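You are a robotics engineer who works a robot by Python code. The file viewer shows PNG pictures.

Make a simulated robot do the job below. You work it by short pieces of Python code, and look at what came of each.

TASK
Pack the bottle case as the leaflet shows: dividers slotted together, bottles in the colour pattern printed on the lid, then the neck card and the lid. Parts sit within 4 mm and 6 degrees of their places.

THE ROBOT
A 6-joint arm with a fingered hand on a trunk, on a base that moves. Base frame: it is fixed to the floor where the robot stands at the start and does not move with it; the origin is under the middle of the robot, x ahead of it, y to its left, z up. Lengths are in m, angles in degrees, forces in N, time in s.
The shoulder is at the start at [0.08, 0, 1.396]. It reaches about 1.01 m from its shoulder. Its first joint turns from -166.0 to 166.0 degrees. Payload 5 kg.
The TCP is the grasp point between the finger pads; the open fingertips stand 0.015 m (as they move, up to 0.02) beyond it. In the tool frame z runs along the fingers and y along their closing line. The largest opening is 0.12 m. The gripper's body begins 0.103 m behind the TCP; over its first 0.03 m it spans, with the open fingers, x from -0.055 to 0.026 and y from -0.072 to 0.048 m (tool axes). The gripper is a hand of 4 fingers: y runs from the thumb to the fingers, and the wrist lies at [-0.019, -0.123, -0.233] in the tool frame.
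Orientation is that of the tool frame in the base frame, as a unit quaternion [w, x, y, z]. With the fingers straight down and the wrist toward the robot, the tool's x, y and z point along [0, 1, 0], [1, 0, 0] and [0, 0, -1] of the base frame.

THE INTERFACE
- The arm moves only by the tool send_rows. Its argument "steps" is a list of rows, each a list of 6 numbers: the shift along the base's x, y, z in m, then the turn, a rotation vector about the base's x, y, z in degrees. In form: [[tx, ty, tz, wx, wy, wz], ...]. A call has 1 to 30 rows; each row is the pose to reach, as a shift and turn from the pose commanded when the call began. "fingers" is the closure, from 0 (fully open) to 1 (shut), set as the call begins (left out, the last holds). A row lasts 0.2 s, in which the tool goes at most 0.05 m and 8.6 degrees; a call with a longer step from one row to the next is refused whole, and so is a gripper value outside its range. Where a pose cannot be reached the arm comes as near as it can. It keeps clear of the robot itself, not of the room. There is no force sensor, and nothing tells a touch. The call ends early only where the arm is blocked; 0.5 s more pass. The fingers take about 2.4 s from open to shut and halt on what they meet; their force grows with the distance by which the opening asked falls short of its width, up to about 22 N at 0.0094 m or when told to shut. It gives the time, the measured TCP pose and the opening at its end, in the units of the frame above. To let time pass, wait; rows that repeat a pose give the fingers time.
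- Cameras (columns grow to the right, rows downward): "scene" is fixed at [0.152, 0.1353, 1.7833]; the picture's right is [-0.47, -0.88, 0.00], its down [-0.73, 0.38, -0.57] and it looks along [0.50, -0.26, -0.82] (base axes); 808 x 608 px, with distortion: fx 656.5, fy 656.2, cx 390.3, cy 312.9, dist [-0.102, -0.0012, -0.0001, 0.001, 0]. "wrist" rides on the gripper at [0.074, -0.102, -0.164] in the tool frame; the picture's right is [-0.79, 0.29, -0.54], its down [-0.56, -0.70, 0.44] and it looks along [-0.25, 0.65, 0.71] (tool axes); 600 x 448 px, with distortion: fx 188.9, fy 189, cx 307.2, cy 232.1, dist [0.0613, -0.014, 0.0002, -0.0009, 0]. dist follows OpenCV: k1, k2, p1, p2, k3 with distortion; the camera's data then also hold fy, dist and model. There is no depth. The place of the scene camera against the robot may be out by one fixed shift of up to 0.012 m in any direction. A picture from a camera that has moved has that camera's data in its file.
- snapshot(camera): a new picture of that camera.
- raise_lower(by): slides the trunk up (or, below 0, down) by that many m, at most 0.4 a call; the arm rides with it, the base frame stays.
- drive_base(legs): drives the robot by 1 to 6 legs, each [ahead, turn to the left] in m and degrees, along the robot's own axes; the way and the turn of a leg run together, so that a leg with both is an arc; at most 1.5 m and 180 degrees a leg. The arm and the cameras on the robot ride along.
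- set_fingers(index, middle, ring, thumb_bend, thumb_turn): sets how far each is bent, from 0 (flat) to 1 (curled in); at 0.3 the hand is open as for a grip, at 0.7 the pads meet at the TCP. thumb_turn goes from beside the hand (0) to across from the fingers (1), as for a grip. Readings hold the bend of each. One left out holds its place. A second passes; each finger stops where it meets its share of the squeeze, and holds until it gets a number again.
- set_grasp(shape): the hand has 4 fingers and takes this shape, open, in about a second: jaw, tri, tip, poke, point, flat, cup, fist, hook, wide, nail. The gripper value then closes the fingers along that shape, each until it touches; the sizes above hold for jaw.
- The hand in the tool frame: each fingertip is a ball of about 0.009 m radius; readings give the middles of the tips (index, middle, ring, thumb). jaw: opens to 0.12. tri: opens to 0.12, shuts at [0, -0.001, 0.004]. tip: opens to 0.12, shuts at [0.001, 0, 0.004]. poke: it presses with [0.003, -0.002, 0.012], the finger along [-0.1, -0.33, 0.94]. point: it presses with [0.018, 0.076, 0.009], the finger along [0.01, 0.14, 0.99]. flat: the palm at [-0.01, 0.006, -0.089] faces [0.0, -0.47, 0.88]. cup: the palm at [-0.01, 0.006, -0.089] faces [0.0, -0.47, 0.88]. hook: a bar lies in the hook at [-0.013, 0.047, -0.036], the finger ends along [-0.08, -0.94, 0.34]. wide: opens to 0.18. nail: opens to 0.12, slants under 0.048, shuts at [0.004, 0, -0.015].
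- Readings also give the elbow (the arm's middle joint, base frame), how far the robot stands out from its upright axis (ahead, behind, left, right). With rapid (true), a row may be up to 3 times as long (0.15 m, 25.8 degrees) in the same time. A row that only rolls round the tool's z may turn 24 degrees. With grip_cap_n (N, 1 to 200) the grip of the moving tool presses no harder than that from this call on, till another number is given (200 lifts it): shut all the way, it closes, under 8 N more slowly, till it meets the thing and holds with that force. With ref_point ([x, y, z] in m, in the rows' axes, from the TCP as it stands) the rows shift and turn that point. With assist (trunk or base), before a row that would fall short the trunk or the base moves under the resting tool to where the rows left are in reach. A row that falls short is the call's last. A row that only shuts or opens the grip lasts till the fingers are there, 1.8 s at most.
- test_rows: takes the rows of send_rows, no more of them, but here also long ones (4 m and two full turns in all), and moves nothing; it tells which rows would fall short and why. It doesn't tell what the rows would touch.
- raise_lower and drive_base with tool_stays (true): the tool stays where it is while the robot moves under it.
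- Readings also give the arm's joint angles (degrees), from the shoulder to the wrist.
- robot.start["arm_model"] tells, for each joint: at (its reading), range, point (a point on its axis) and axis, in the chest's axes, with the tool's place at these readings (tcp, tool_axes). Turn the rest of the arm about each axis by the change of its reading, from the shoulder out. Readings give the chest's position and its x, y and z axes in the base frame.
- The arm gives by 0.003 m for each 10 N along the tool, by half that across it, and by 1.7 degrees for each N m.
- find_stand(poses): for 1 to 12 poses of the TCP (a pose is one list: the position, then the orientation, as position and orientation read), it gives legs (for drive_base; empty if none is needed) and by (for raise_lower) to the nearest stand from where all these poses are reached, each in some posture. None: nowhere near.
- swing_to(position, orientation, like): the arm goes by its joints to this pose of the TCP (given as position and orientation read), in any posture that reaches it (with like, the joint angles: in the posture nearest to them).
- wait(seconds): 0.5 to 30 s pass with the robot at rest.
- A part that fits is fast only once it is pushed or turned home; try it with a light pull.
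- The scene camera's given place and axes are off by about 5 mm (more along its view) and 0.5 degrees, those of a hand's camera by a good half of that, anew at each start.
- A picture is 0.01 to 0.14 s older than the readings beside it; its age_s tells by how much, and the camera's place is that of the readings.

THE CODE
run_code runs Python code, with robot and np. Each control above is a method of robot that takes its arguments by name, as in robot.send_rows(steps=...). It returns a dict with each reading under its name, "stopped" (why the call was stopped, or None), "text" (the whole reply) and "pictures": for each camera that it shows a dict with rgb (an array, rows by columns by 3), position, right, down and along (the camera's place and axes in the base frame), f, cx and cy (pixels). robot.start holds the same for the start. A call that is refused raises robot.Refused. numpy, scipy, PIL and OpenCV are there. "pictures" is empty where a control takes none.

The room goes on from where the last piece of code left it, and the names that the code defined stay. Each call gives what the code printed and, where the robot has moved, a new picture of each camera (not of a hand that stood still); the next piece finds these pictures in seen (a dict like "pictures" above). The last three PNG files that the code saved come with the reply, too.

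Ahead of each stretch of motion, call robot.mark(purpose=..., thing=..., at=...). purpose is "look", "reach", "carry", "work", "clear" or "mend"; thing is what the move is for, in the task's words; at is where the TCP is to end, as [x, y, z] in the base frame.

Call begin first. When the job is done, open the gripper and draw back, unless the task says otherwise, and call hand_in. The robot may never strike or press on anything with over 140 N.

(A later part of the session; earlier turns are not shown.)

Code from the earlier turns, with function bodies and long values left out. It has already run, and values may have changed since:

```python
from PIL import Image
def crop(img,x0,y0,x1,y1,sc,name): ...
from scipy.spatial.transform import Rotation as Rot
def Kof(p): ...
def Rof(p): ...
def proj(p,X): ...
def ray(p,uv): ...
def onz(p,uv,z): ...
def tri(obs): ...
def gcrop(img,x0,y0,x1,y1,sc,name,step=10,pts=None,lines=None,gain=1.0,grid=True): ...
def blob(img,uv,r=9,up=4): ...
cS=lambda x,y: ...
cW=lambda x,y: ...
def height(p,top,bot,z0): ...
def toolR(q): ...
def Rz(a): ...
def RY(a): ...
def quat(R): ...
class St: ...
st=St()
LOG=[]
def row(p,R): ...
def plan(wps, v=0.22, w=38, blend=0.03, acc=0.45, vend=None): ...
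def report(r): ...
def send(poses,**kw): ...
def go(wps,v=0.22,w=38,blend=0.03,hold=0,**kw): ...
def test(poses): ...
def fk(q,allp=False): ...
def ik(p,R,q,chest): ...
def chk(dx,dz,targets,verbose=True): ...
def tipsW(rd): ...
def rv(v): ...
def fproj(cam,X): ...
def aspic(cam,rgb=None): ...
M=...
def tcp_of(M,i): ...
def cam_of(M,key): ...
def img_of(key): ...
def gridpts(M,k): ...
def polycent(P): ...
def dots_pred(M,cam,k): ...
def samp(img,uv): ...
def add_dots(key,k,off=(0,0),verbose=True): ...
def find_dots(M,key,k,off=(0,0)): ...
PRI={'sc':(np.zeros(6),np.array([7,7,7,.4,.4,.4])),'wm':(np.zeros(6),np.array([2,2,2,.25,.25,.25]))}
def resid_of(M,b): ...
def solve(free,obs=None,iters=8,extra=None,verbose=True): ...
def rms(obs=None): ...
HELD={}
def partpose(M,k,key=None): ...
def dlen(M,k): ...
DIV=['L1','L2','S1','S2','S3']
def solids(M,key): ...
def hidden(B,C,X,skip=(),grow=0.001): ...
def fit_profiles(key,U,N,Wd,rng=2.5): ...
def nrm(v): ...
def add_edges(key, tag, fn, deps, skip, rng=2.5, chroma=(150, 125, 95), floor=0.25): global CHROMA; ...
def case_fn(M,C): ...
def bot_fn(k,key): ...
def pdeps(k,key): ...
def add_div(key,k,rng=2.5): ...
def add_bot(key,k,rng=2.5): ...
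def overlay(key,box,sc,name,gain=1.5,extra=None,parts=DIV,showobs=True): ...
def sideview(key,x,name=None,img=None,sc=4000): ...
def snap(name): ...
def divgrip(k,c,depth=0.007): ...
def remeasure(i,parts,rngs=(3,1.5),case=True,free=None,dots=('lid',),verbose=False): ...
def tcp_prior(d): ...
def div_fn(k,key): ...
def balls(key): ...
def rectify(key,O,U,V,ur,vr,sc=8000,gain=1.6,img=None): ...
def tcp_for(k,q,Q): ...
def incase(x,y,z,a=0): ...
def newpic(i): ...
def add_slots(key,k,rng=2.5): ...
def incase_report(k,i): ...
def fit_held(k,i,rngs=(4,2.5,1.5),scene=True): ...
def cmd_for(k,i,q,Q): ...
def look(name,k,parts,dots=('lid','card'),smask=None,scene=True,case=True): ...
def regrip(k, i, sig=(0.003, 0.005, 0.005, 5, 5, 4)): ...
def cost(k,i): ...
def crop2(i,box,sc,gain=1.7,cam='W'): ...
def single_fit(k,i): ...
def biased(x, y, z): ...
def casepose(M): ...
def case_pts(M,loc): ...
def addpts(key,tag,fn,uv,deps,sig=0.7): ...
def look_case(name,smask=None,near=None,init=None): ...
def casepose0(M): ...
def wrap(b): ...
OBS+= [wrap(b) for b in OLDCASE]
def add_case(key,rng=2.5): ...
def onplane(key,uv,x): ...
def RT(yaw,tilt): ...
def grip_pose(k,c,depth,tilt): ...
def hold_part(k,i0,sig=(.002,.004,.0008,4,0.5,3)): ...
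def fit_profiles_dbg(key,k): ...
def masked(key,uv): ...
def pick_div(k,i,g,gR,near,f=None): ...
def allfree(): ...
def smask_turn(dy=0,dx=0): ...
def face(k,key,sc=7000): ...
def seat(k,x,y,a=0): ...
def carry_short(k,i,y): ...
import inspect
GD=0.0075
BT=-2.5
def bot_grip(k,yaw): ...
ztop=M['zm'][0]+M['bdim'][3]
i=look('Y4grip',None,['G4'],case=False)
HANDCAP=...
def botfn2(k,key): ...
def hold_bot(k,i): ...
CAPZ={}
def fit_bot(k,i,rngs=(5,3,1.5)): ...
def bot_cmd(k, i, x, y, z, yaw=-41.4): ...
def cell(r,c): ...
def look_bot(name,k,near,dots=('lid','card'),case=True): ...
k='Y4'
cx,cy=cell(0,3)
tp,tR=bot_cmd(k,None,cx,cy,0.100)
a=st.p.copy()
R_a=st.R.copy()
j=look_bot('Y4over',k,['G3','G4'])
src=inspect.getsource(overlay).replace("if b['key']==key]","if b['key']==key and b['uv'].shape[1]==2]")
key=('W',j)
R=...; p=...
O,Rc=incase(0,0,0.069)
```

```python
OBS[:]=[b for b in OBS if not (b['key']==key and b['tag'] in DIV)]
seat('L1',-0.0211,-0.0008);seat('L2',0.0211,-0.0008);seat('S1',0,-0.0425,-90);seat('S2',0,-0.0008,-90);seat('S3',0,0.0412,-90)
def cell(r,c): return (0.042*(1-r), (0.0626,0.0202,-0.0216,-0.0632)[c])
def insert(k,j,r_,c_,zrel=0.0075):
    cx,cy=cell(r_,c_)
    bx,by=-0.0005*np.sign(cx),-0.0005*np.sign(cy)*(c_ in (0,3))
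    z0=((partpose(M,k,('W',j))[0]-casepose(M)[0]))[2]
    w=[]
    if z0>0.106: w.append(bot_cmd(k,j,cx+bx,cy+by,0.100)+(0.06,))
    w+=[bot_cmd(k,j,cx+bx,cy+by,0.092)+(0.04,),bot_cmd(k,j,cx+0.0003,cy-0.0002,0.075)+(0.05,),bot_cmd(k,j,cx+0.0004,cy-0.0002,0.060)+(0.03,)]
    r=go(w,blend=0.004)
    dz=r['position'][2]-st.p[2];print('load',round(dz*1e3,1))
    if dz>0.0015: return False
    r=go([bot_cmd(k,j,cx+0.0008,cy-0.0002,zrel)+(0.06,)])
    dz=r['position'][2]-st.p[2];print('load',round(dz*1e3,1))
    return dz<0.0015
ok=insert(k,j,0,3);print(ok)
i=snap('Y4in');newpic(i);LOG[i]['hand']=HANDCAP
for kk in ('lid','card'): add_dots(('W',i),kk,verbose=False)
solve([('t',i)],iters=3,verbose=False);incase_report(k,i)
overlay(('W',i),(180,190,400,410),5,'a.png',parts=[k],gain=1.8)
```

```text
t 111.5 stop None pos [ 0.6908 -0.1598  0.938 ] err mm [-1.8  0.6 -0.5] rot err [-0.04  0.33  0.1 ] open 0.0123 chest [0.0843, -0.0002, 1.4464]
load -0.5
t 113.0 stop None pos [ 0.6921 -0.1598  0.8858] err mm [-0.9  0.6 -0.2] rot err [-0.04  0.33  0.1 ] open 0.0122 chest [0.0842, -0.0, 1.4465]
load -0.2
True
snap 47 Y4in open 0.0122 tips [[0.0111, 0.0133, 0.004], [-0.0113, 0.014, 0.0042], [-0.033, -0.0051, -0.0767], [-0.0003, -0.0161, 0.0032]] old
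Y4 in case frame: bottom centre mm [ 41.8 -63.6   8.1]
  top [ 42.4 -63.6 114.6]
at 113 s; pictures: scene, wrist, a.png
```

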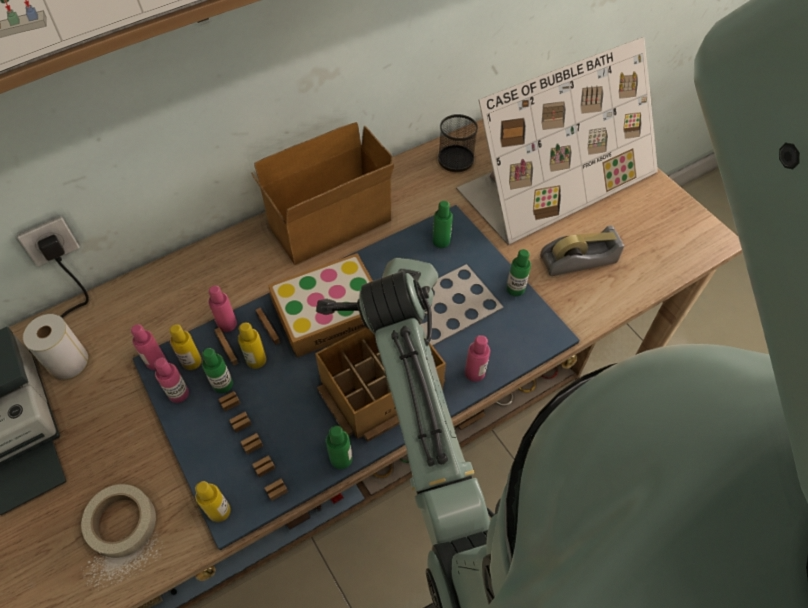

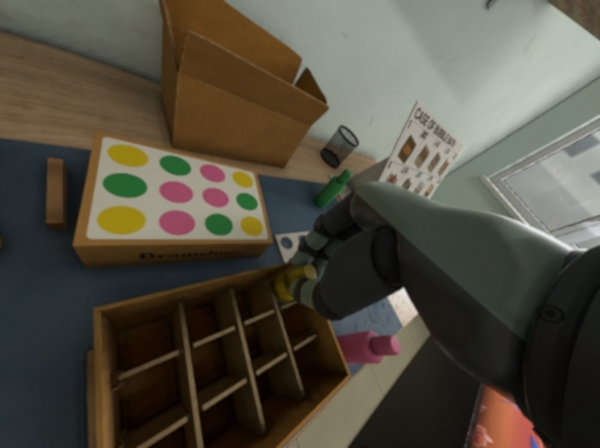

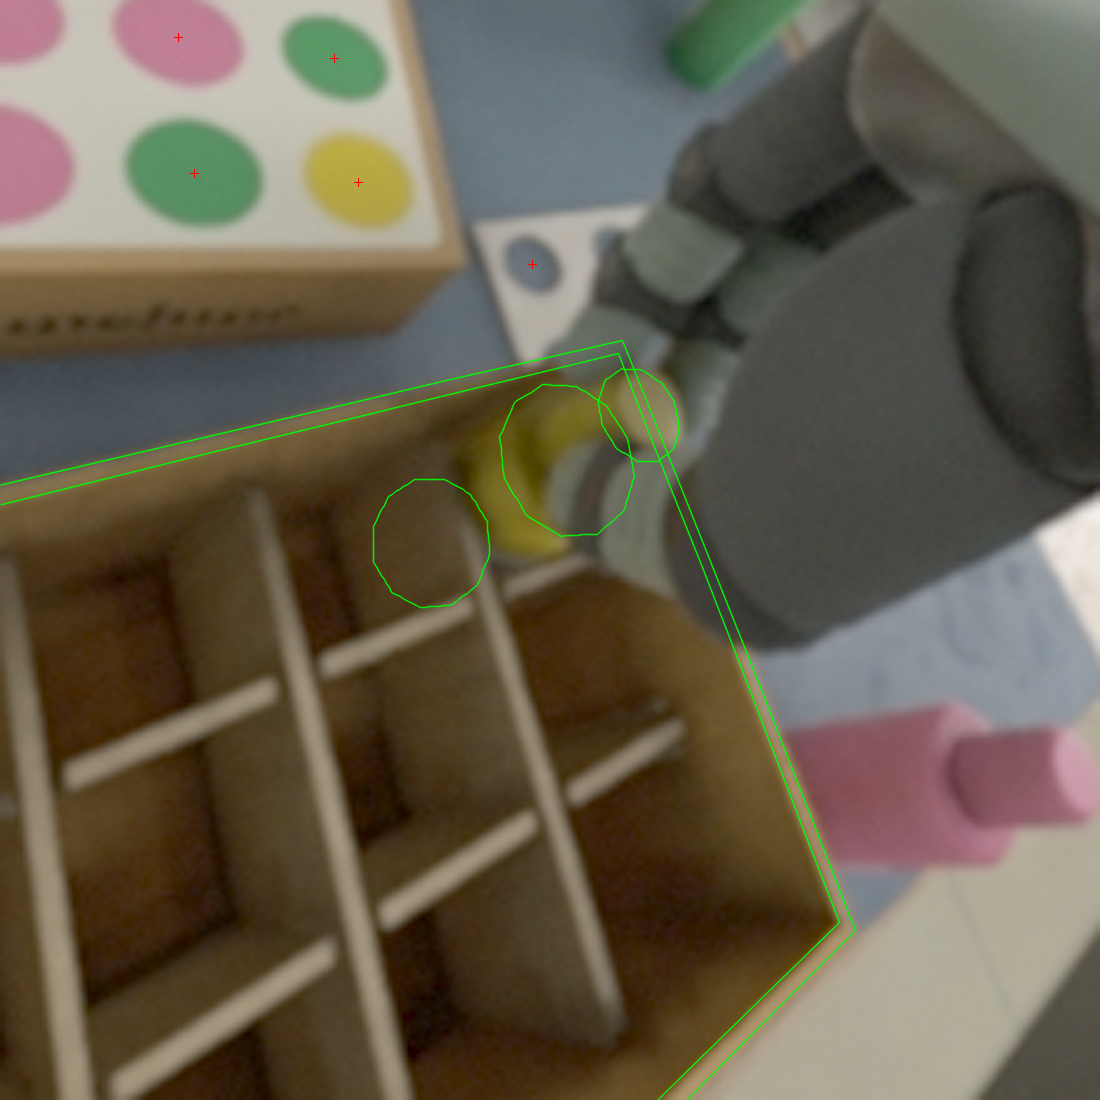

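```python
COL={'Y':'yellow bottle','P':'pink bottle','G':'green bottle'};PLACED={}
def let_go(k,r_,c_):
    robot.mark(purpose="clear",thing=COL[k[0]],at=list(st.p+[0,0,0.03]))
    send([(st.p,st.R)],fingers=0.80)
    HELD[k][1]=len(LOG)-1;OBS[:]=[b for b in OBS if not b['tag'].startswith(k)]
    q=incase(*cell(r_,c_),0)[0];M[k]=np.array([q[0],q[1],0,0.0035,0,0]);PRI[k]=(M[k].copy(),np.array([.001,.001,.01,.002,1,1]));PLACED[k]=(r_,c_)
    go([(st.p+[0,0,0.028],st.R,0.1)])
def colour_ok(key,k):
    p,R=partpose(M,k,key);cam=cam_of(M,key);d=nrm((cam[0]-p)*[1,1,0]);out=[]
    for z in (0.008,0.066):
        u,v=fproj(cam,(p+d*0.017+[0,0,z])[None])[0];c=img_of(key)[int(round(v))-1:int(round(v))+2,int(round(u))-1:int(round(u))+2].reshape(-1,3).mean(0)
        out.append({'Y':c[2]<0.55*c[1] and c[1]>0.68*c[0],'P':c[1]<0.72*c[0] and c[2]>c[1],'G':c[1]>1.25*c[0] and c[1]>1.15*c[2]}[k[0]])
    return all(out)
def reach_bot(k,yaw,near):
    g,gR=bot_grip(k,yaw)
    robot.mark(purpose="reach",thing=COL[k[0]],at=list(g))
    a=st.p.copy();d=nrm((g-a)*[1,1,0]);zt=0.932
    go([(np.r_[(a+d*0.025)[:2],zt],st.R),(np.r_[(g-d*0.015)[:2],zt],gR),(g+[0,0,0.028],gR,0.09)],blend=0.022,fingers=0.70)
    i=look(k+'hover',None,near,case=False)
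    key=('W',i);old=M[k].copy();ob_old=list(OBS);PRI[k]=(old.copy(),np.array([.003,.003]))
    for rng in (3,1.5):
        add_bot(key,k,rng);ob=[b for b in OBS if b['key']==key and b['tag']==k]
        if ob: solve([k],obs=ob,iters=4,verbose=False)
    n=sum(len(b['uv']) for b in ob);e=np.sqrt(np.mean((resid_of(M,ob[0])*ob[0]['sig'])**2)) if ob else 9
    sh=M[k]-old;col=colour_ok(key,k);print(k,'shift mm',(sh*1e3).round(1),'n',n,'rms',round(e,2),'colour',col)
    good=n>=7 and e<0.8 and np.linalg.norm(sh)<0.0035 and col
    M[k]=(M[k]+old)/2 if good else old
    overlay(key,(170,190,390,410),4,'a.png',parts=[k],extra=balls(key))
    return i,good
def grip_bot(k,yaw,i,near):
    g,gR=bot_grip(k,yaw);p,R=tcp_of(M,i);off=st.p-p
    go([(g+off*[1,1,.5]+[0.0005,0,0.0005],gR,0.07)])
    r=send([(st.p,st.R)],fingers=1.0)
    i=look(k+'grip',None,near,case=False)
    p,R=tcp_of(M,i);print('cap in tool',((np.r_[M[k],ztop-GD]-p)@R*1e3).round(1))
    return i,0.009<r['opening']<0.017
def carry_bot(k,i,r_,c_,near,zh=0.116):
    hold_bot(k,i);cx,cy=cell(r_,c_)
    tp,tR=bot_cmd(k,None,cx,cy,zh)
    robot.mark(purpose="carry",thing=COL[k[0]],at=list(tp-[0,0,zh-0.0075]))
    a=st.p.copy();R_a=st.R.copy();d=nrm((tp-a)*[1,1,0]);zt=1.008
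    go([(a+[0,0,0.025],R_a,0.12),(np.r_[(a+d*0.004)[:2],zt],R_a),(np.r_[(tp-d*0.006)[:2],zt+0.002],tR),(tp,tR,0.06)],blend=0.025)
    j=look_bot(k+'over',k,near)
    overlay(('W',j),(130,190,390,448),4,'b.png',parts=[k]+list(PLACED),gain=1.7)
    return j
def fetch(k,yaw,r_,c_,near1,near2=('G3',),zh=0.116):
    i,good=reach_bot(k,yaw,near1)
    if not good: print('NOT WHERE EXPECTED');return None
    i,good=grip_bot(k,yaw,i,near1)
    if not good: print('BAD GRIP');return None
    return carry_bot(k,i,r_,c_,near2,zh)
let_go('Y4',0,3)
j=fetch('Y2',-35,2,3,['G1','P3','Y1'],zh=0.102)
```

```text
t 114.5 stop None pos [ 0.6921 -0.16    0.886 ] err mm [-0.9  0.4  0. ] rot err [-0.04  0.33  0.1 ] open 0.0248 chest [0.0842, -0.0002, 1.4465]
t 115.5 stop None pos [ 0.6926 -0.1609  0.9139] err mm [-0.4 -0.5 -0.1] rot err [-0.04  0.33  0.1 ] open 0.0247 chest [0.0842, -0.0001, 1.4464]
t 118.0 stop None pos [0.7959 0.0755 0.9081] err mm [-1.  -0.2  1.1] rot err [ 0.03  0.02 -0.08] open 0.0352 chest [0.0842, -0.0, 1.4465]
snap 48 Y2hover open 0.0352 tips [[0.0112, 0.0274, 0.0051], [-0.0112, 0.0259, 0.0052], [-0.0329, -0.0088, -0.0646], [-0.0002, -0.0282, 0.0042]] old
actual-cmd mm [-1.5 -0.5  0.4] [ 0.15 -0.01 -0.14]
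Y2 shift mm [ 0.  -0.3] n 11 rms 0.25 colour True
t 118.9 stop None pos [0.7979 0.0759 0.8801] err mm [-1.  -0.2  0.8] rot err [ 0.03  0.02 -0.08] open 0.0352 chest [0.0844, -0.0, 1.4465]
t 120.4 stop None pos [0.7978 0.0761 0.88  ] err mm [-1.1  0.   0.7] rot err [ 0.03  0.02 -0.08] open 0.0124 chest [0.0843, -0.0, 1.4464]
snap 49 Y2grip open 0.0124 tips [[0.0114, 0.0124, 0.0045], [-0.0108, 0.0145, 0.0039], [-0.0338, -0.0079, -0.0655], [0.0006, -0.0187, 0.0043]] old
actual-cmd mm [-0.2 -0.8  0.2] [ 0.14 -0.02 -0.07]
cap in tool [-0.5 -0.4  4.4]
t 123.9 stop None pos [ 0.6075 -0.1639  0.9807] err mm [-1.3  1.3 -0.7] rot err [0.02 0.48 0.17] open 0.0105 chest [0.0845, -0.0002, 1.4465]
snap 50 Y2over open 0.0105 tips [[0.0114, 0.0124, 0.0045], [-0.0125, 0.0112, 0.0039], [-0.0332, -0.0051, -0.0766], [0.0004, -0.0162, 0.0034]] old
actual-cmd mm [-0.5  0.6  0. ] [0.08 0.33 0.11]
('W', 50) Y2 23 mean -0.01 rms 0.36
h [ 0.0024 -0.0048  0.1032  0.3919  1.8078  0.    ] +- [0.0003 0.0004 0.0005 0.5241 0.4858 0.05  ] pin [[-0.5  0.1  4.4]]
Y2 in case frame: bottom centre mm [-41.  -60.1 102.1]
  top [-42.3 -63.2 208.5]
at 124 s; pictures: scene, wrist, a.png, b.png
```

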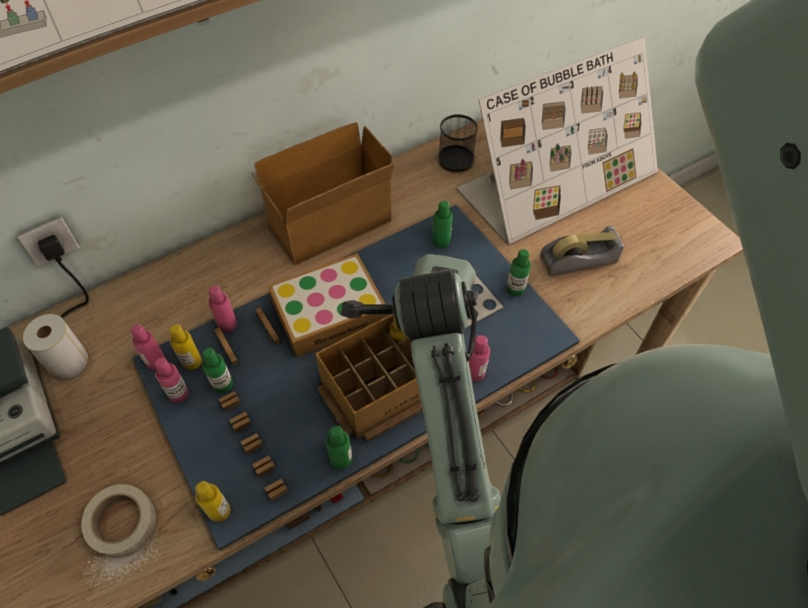

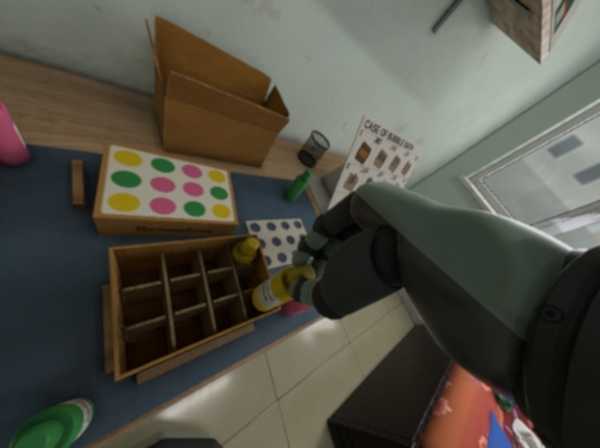

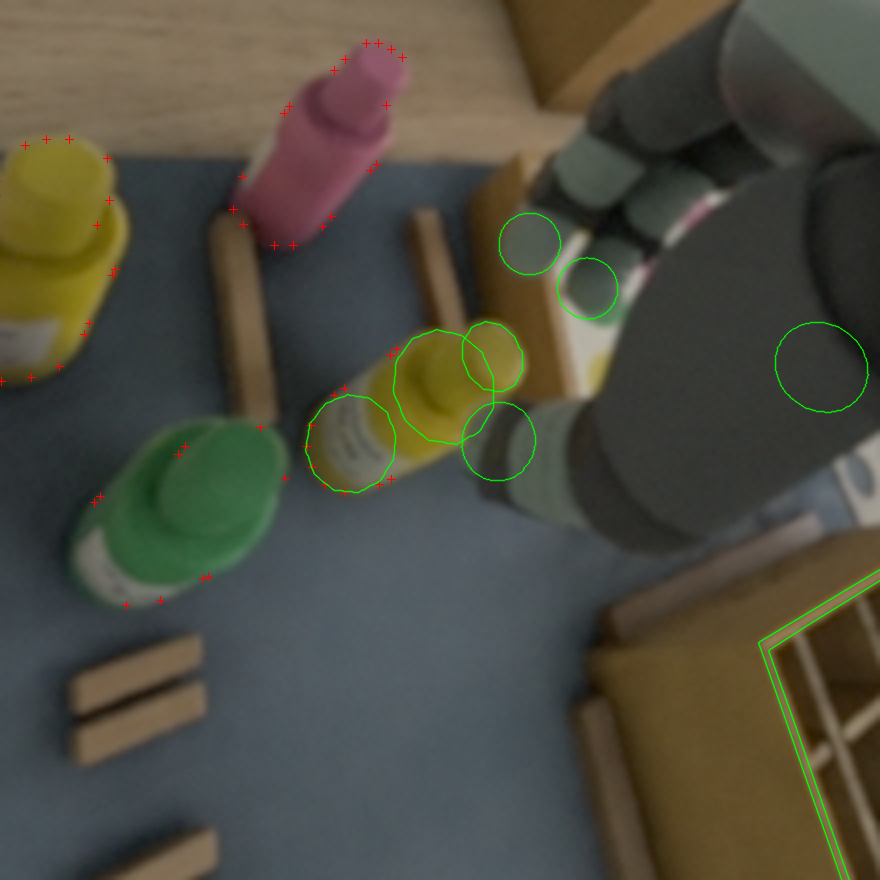

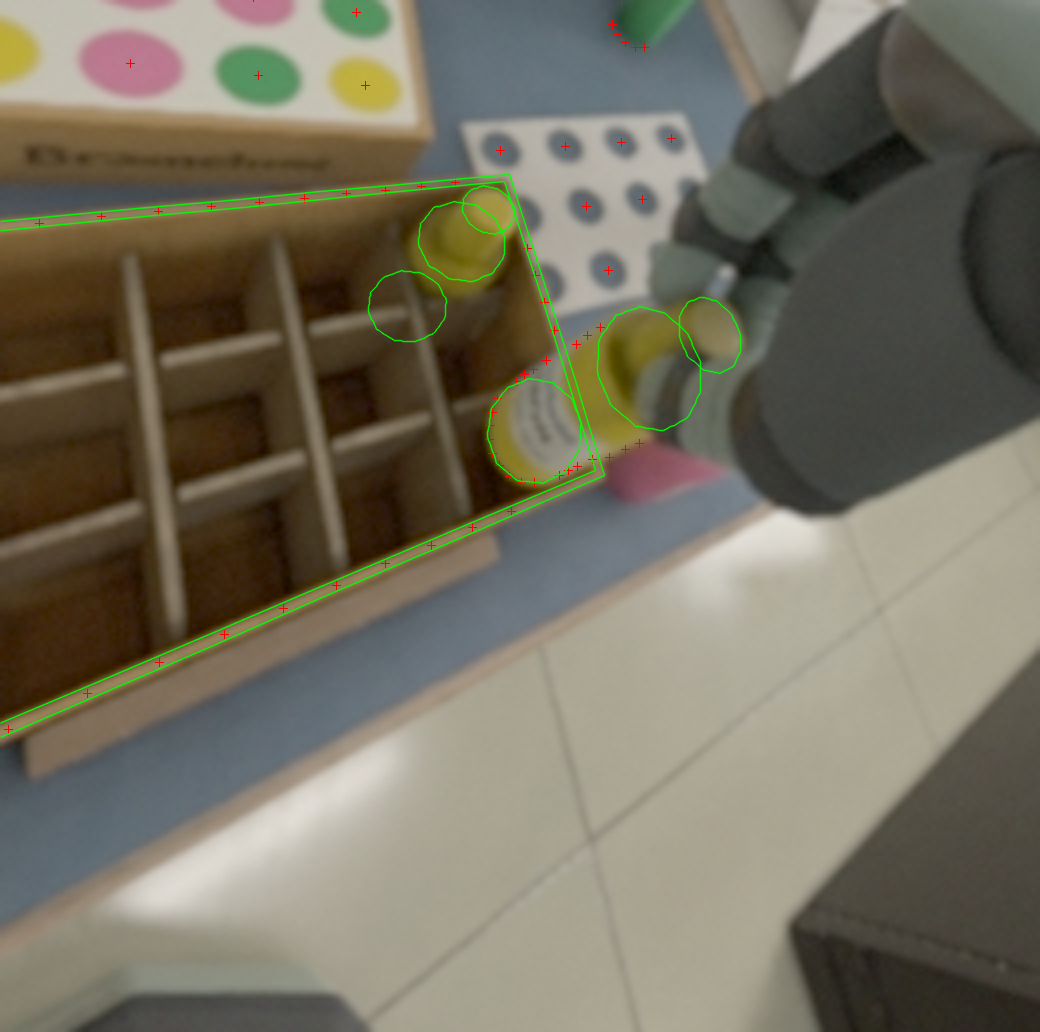

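```python
def put(k,j,r_,c_):
    ok=insert(k,j,r_,c_)
    i=snap(k+'in');newpic(i);LOG[i]['hand']=HANDCAP
    for kk in ('lid','card'): add_dots(('W',i),kk,verbose=False)
    solve([('t',i)],iters=3,verbose=False);incase_report(k,i)
    # does the cap still sit in the fingers as before?
    a=LOG[i]['W']['rgb'][258:284,296:320].astype(float).mean(2);b=LOG[j]['W']['rgb'][258:284,296:320].astype(float).mean(2)
    cc=np.corrcoef(a.ravel(),b.ravel())[0,1];print('cap patch corr',round(cc,2))
    overlay(('W',i),(130,190,390,448),4,'c.png',parts=[k]+list(PLACED),gain=1.7,showobs=False)
    ok=ok and st.last['opening']>0.007
    if ok: let_go(k,r_,c_)
    else: print('NOT RELEASED')
    return ok
if put('Y2',j,2,3):
    j=fetch('Y1',-12,0,0,['G1','P3','P1','P2'],near2=('G3','P3','G1'),zh=0.102)
```

```text
t 125.6 stop None pos [ 0.6085 -0.1654  0.9382] err mm [-0.9  0.  -1.2] rot err [ 0.04  0.28 -0.22] open 0.0113 chest [0.0843, -0.0002, 1.4465]
load -1.2
t 127.0 stop None pos [ 0.6082 -0.1638  0.8861] err mm [-1.6  1.6 -0.8] rot err [-0.02 -0.13 -0.21] open 0.0107 chest [0.0843, -0.0, 1.4465]
load -0.8
snap 51 Y2in open 0.0107 tips [[0.0108, 0.0134, 0.0036], [-0.0125, 0.0112, 0.0039], [-0.0332, -0.0051, -0.0766], [0.0004, -0.0162, 0.0034]] old
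Y2 in case frame: bottom centre mm [-41.3 -64.    6.9]
  top [-42.2 -63.8 113.4]
cap patch corr 0.94
t 128.4 stop None pos [ 0.6081 -0.1642  0.8864] err mm [-1.7  1.2 -0.5] rot err [-0.23 -0.23 -0.21] open 0.0255 chest [0.0842, -0.0002, 1.4465]
t 129.3 stop None pos [ 0.6078 -0.1661  0.913 ] err mm [-2.  -0.7 -1.9] rot err [-0.02 -0.13 -0.11] open 0.0254 chest [0.0842, -0.0001, 1.4464]
t 132.3 stop None pos [0.8472 0.1825 0.9053] err mm [-1.5  1.8 -1.7] rot err [-0.04  0.22 -0.18] open 0.0359 chest [0.0846, 0.0002, 1.4465]
snap 52 Y1hover open 0.0359 tips [[0.0111, 0.0265, 0.0056], [-0.0114, 0.0271, 0.0044], [-0.0328, -0.0087, -0.0663], [-0.0009, -0.0282, 0.003]] old
actual-cmd mm [-1.5  0.3 -1.1] [ 0.17  0.07 -0.18]
Y1 shift mm [0.2 0.3] n 8 rms 0.35 colour True
t 133.4 stop None pos [0.8499 0.1801 0.8806] err mm [-0.9 -0.4  0.6] rot err [ 0.2   0.12 -0.18] open 0.0359 chest [0.0843, -0.0, 1.4465]
t 134.9 stop None pos [0.8494 0.1815 0.8793] err mm [-1.4  1.  -0.7] rot err [ 0.2   0.12 -0.18] open 0.0144 chest [0.0846, 0.0001, 1.4464]
snap 53 Y1grip open 0.0144 tips [[0.011, 0.013, 0.0039], [-0.0118, 0.0133, 0.0038], [-0.0322, -0.0086, -0.0688], [0.0007, -0.0168, 0.0028]] old
actual-cmd mm [-1.9  0.7 -0.6] [ 0.2  -0.   -0.18]
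cap in tool [-0.1  1.1  4.4]
t 138.2 stop None pos [ 0.6816 -0.0343  0.9809] err mm [-1.8 -0.6 -0.5] rot err [-0.03  0.04  0.07] open 0.0128 chest [0.0843, -0.0001, 1.4465]
snap 54 Y1over open 0.0128 tips [[0.0103, 0.0138, 0.0052], [-0.0125, 0.0124, 0.0041], [-0.0334, -0.0054, -0.0782], [-0.0006, -0.0157, 0.0023]] old
actual-cmd mm [-1.7 -0.7 -0.6] [0.01 0.06 0.08]
('W', 54) Y1 16 mean 0.13 rms 0.54
h [-0.0009 -0.005   0.1032  0.8725 -0.7592 -0.    ] +- [0.0004 0.0004 0.0005 0.5599 0.5047 0.05  ] pin [[0.7 0.7 4.4]]
Y1 in case frame: bottom centre mm [ 38.5  63.  101.4]
  top [ 40.7  62.8 207.9]
at 138 s; pictures: scene, wrist, c.png, a.png, b.png
```

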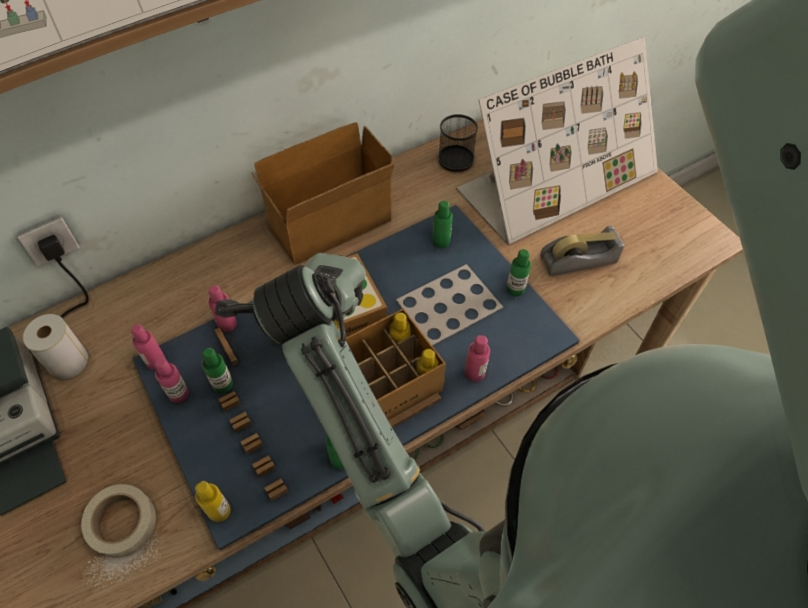

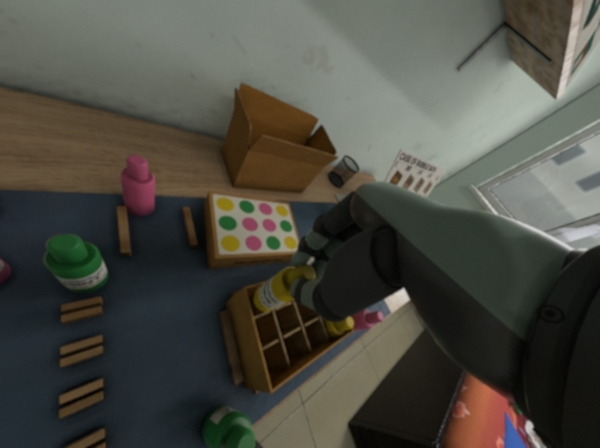

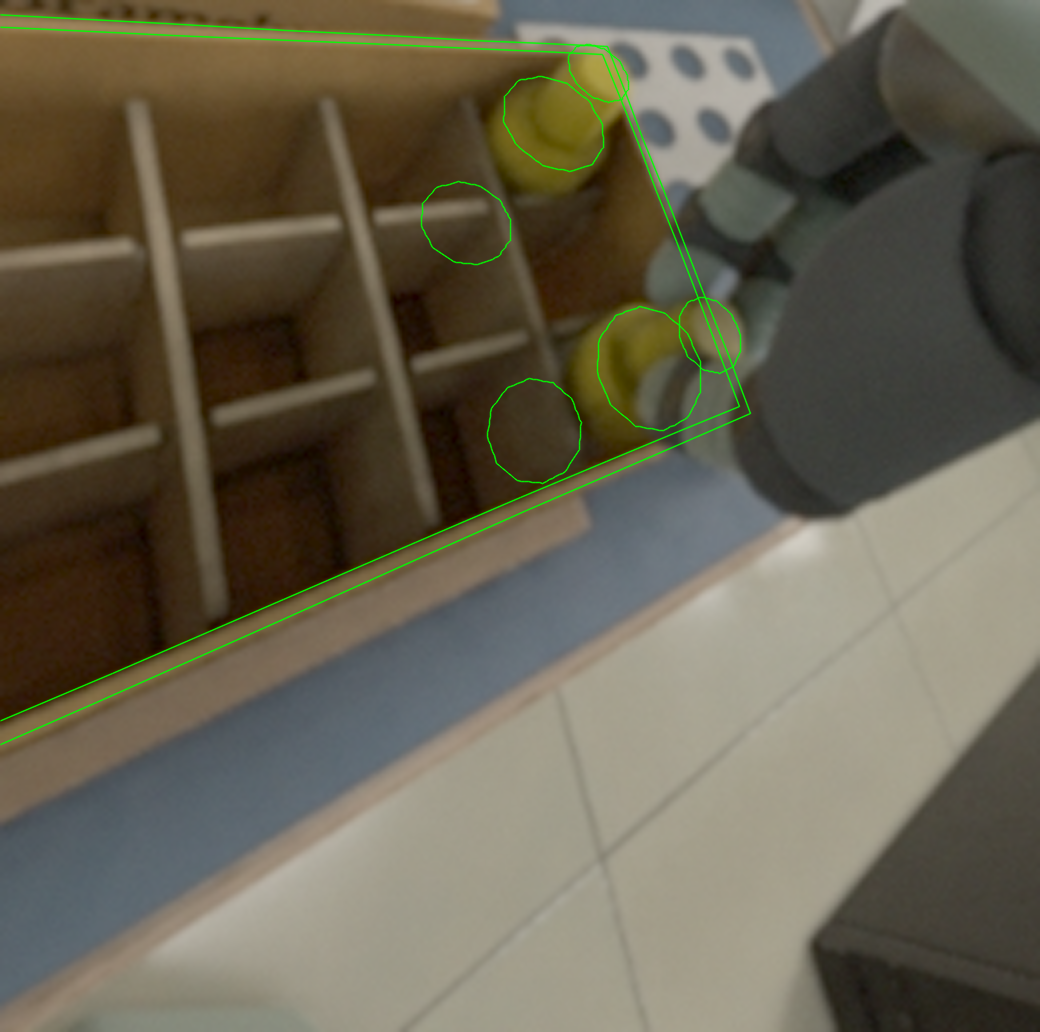

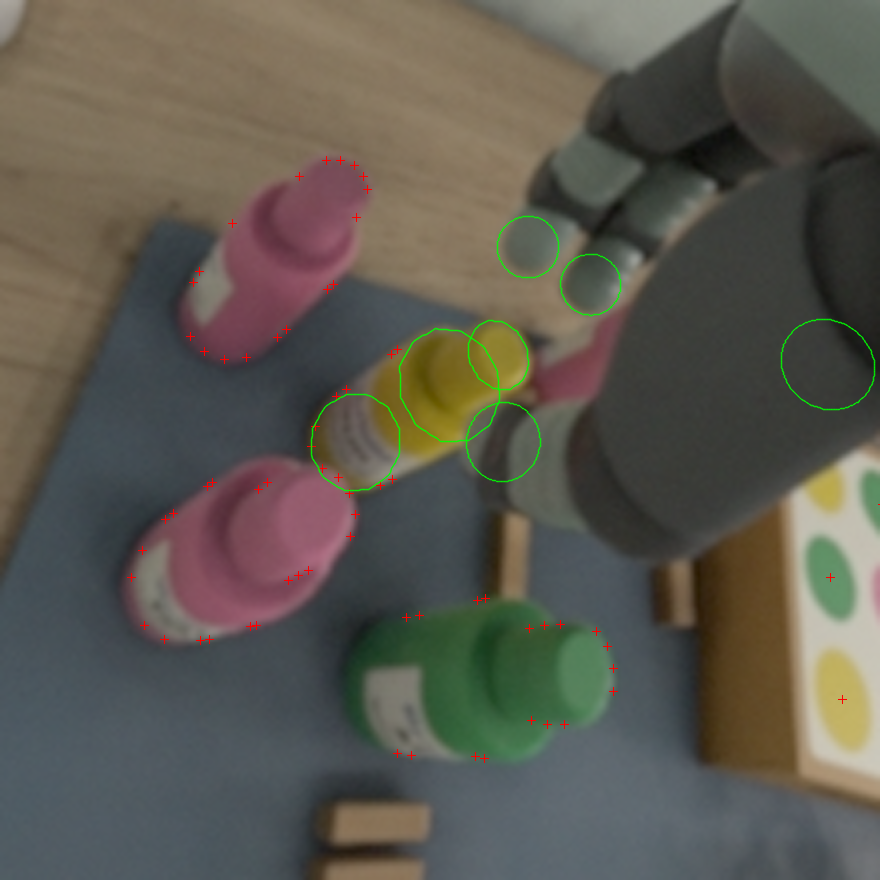

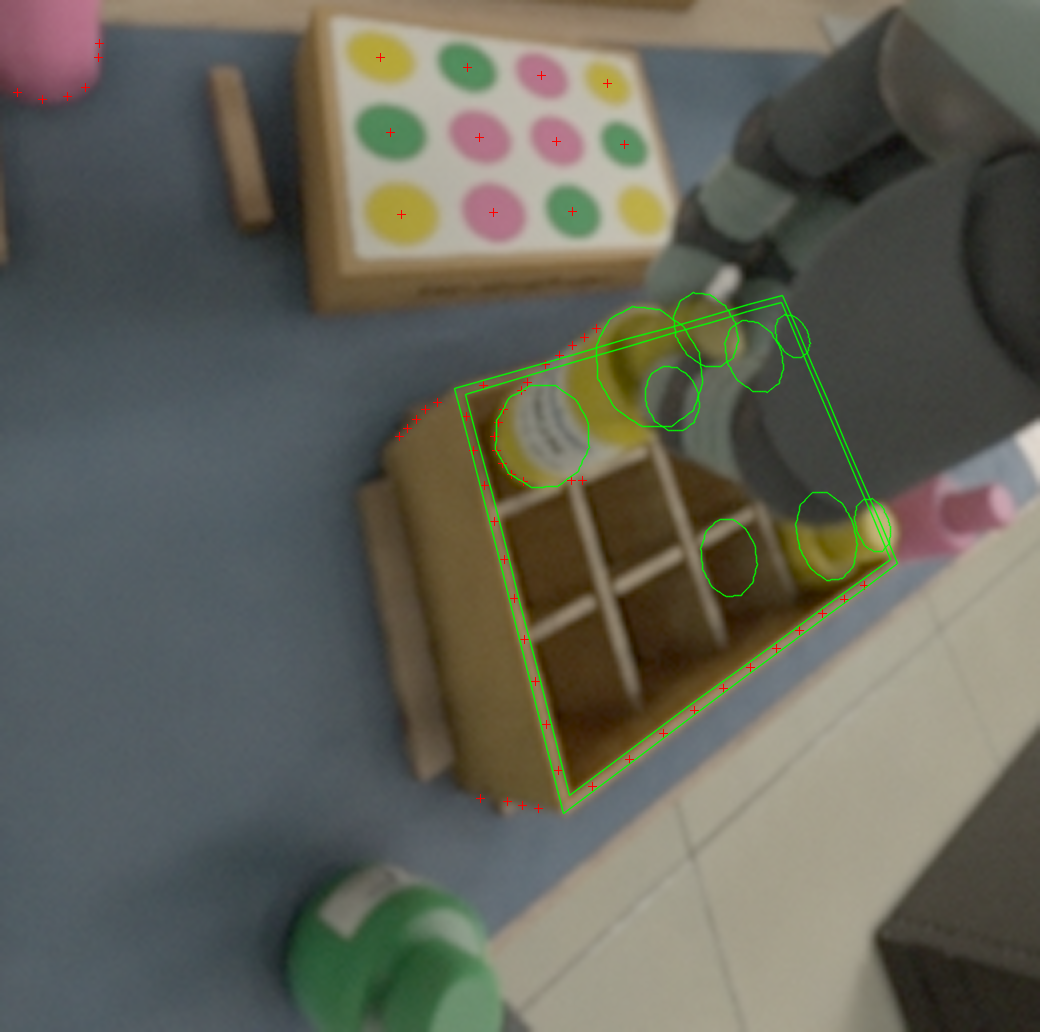

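```python
def sil(k,key):
    A,_,_=botfn2(k,key)(M,cam_of(M,key)[0]);return [A[:8],A[8:16],np.r_[A[8:9],A[16:],A[:1]]]
def zoom(k,j,name='a.png'):
    key=('W',j);cam=cam_of(M,key)
    pts=np.concatenate([b['uv'] for b in OBS if b['key']==key and b['tag']==k])
    gcrop(img_of(key),240,250,330,325,7,'t1.png',gain=1.6,grid=False)
    gcrop(img_of(key),240,250,330,325,7,'t2.png',gain=1.6,grid=False,lines=[fproj(cam,P) for P in sil(k,key)],pts=pts)
    Image.fromarray(np.concatenate([np.array(Image.open(f)) for f in ('t1.png','t2.png')],1)).save(name)
    import os;os.remove('t1.png');os.remove('t2.png')
zoom('Y1',j)
b=[b for b in OBS if b['key']==('W',j) and b['tag']=='Y1'][0];print(np.c_[b['uv'],resid_of(M,b)*b['sig'],b['sig']].round(2))
```

```text
[[272.29 309.56  -0.13   0.37]
 [275.17 309.64  -1.53   0.36]
 [259.78 287.01  -0.37   0.35]
 [261.39 285.07   0.16   0.4 ]
 [265.91 280.53   0.93   0.35]
 [269.28 278.34   0.57   0.46]
 [272.68 275.83   0.44   0.49]
 [275.69 273.91   0.09   0.36]
 [278.54 271.54   0.19   0.41]
 [255.47 291.88   0.51   0.47]
 [254.07 295.01   0.32   0.38]
 [253.25 298.51  -0.11   0.31]
 [253.73 302.14  -0.15   0.33]
 [255.14 305.49  -0.14   0.31]
 [257.42 308.18   0.02   0.31]
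 [260.35 309.83   0.44   0.38]]
at 138 s; pictures: a.png
```

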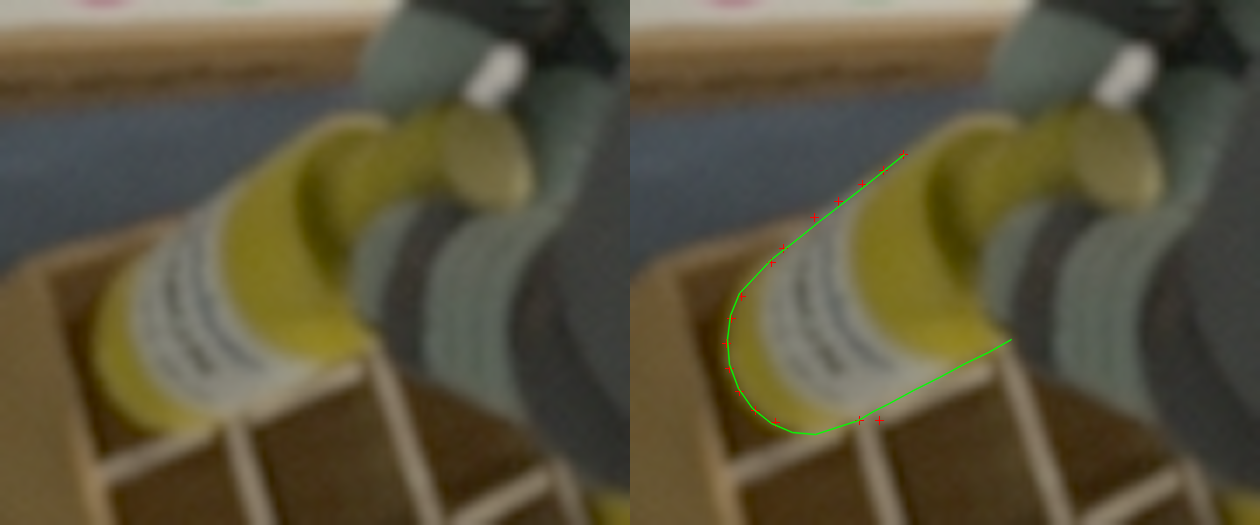

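```python
_fit_bot=fit_bot
def fit_bot(k,i,rngs=(5,3,1.5)):
    import io,contextlib
    with contextlib.redirect_stdout(io.StringIO()): _fit_bot(k,i,rngs)
    b=[b for b in OBS if b['key']==('W',i) and b['tag']==k][0]
    for thr in (1.0,0.7):
        e=resid_of(M,b)*b['sig'];b['sig']=np.where(abs(e)>thr,20.,b['sig']);C=solve(['h'+k],iters=4,verbose=False)
    e=(resid_of(M,b)*b['sig'])[b['sig']<10];print(k,'n',len(e),'of',len(b['sig']),'rms',np.sqrt(np.mean(e**2)).round(2),'h',M['h'+k].round(4));incase_report(k,i)
fit_bot('Y1',j,rngs=(1.5,))
if put('Y1',j,0,0):
    j=fetch('Y3',-25,2,0,['P2','G1','P1','G2'],near2=('G3','P3','G1'),zh=0.102)
    if j: zoom('Y3',j)
```

```text
Y1 n 14 of 15 rms 0.29 h [-0.001  -0.005   0.1032  0.8487 -0.732  -0.    ]
Y1 in case frame: bottom centre mm [ 38.5  63.  101.4]
  top [ 40.7  62.8 207.8]
t 139.9 stop None pos [ 0.6835 -0.0333  0.9392] err mm [-1.7  0.7 -0.8] rot err [-0.05  0.19  0.17] open 0.0123 chest [0.0843, -0.0002, 1.4464]
load -0.8
t 141.2 stop None pos [ 0.6841 -0.0349  0.8859] err mm [-1.5 -1.  -1.6] rot err [-0.16  0.14  0.21] open 0.0121 chest [0.0839, -0.0001, 1.4465]
load -1.6
snap 55 Y1in open 0.0121 tips [[0.011, 0.0131, 0.0038], [-0.0108, 0.0135, 0.0045], [-0.0334, -0.0054, -0.0782], [-0.0007, -0.0166, 0.0026]] old
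Y1 in case frame: bottom centre mm [43.2 61.8  6.7]
  top [ 43.6  61.8 113.1]
cap patch corr 0.48
t 142.4 stop None pos [ 0.685  -0.0354  0.8865] err mm [-0.6 -1.5 -1. ] rot err [-0.15  0.14  0.16] open 0.0268 chest [0.0842, -0.0001, 1.4465]
t 143.5 stop None pos [ 0.6851 -0.0341  0.916 ] err mm [-0.5 -0.2  0.5] rot err [-0.09  0.3   0.16] open 0.0238 chest [0.0841, -0.0002, 1.4464]
t 145.8 stop None pos [0.5645 0.2307 0.9074] err mm [-1.4  0.3  0.4] rot err [-0.01  0.09 -0.01] open 0.035 chest [0.0841, 0.0001, 1.4465]
snap 56 Y3hover open 0.035 tips [[0.0117, 0.0268, 0.0039], [-0.0113, 0.0269, 0.0041], [-0.0332, -0.0078, -0.0652], [-0.0002, -0.0281, 0.004]] old
actual-cmd mm [-1.2 -0.2  0.3] [ 0.04  0.08 -0.02]
Y3 shift mm [1.  0.4] n 10 rms 0.28 colour True
t 146.7 stop None pos [0.569  0.2313 0.8797] err mm [0.9 0.5 0.4] rot err [-0.03  0.35 -0.01] open 0.035 chest [0.0843, 0.0001, 1.4464]
t 148.2 stop None pos [0.569  0.2311 0.8799] err mm [0.9 0.3 0.6] rot err [ 0.03  0.25 -0.01] open 0.013 chest [0.0844, 0.0001, 1.4464]
snap 57 Y3grip open 0.013 tips [[0.0102, 0.0143, 0.0051], [-0.0123, 0.0134, 0.0044], [-0.0331, -0.0078, -0.0674], [0.0002, -0.0164, 0.0028]] old
actual-cmd mm [ 0.1 -0.8  0.2] [ 0.1   0.18 -0.01]
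cap in tool [ 0.1 -0.7  4.5]
t 151.4 stop None pos [ 0.5999 -0.0411  0.981 ] err mm [-0.9 -0.9 -0.5] rot err [ 0.11  0.09 -0.03] open 0.0121 chest [0.0842, -0.0002, 1.4465]
snap 58 Y3over open 0.0121 tips [[0.0119, 0.0152, 0.0057], [-0.0123, 0.0134, 0.0044], [-0.0328, -0.0056, -0.0781], [-0.0008, -0.0133, 0.0032]] old
actual-cmd mm [-1.2 -0.  -0.1] [ 0.01  0.17 -0.04]
Y3 n 13 of 13 rms 0.35 h [-0.0019 -0.0058  0.1032  1.5624 -2.1343 -0.    ]
Y3 in case frame: bottom centre mm [-45.8  62.1 102.1]
  top [-40.6  62.8 208.5]
at 151 s; pictures: scene, wrist, c.png, b.png, a.png
```

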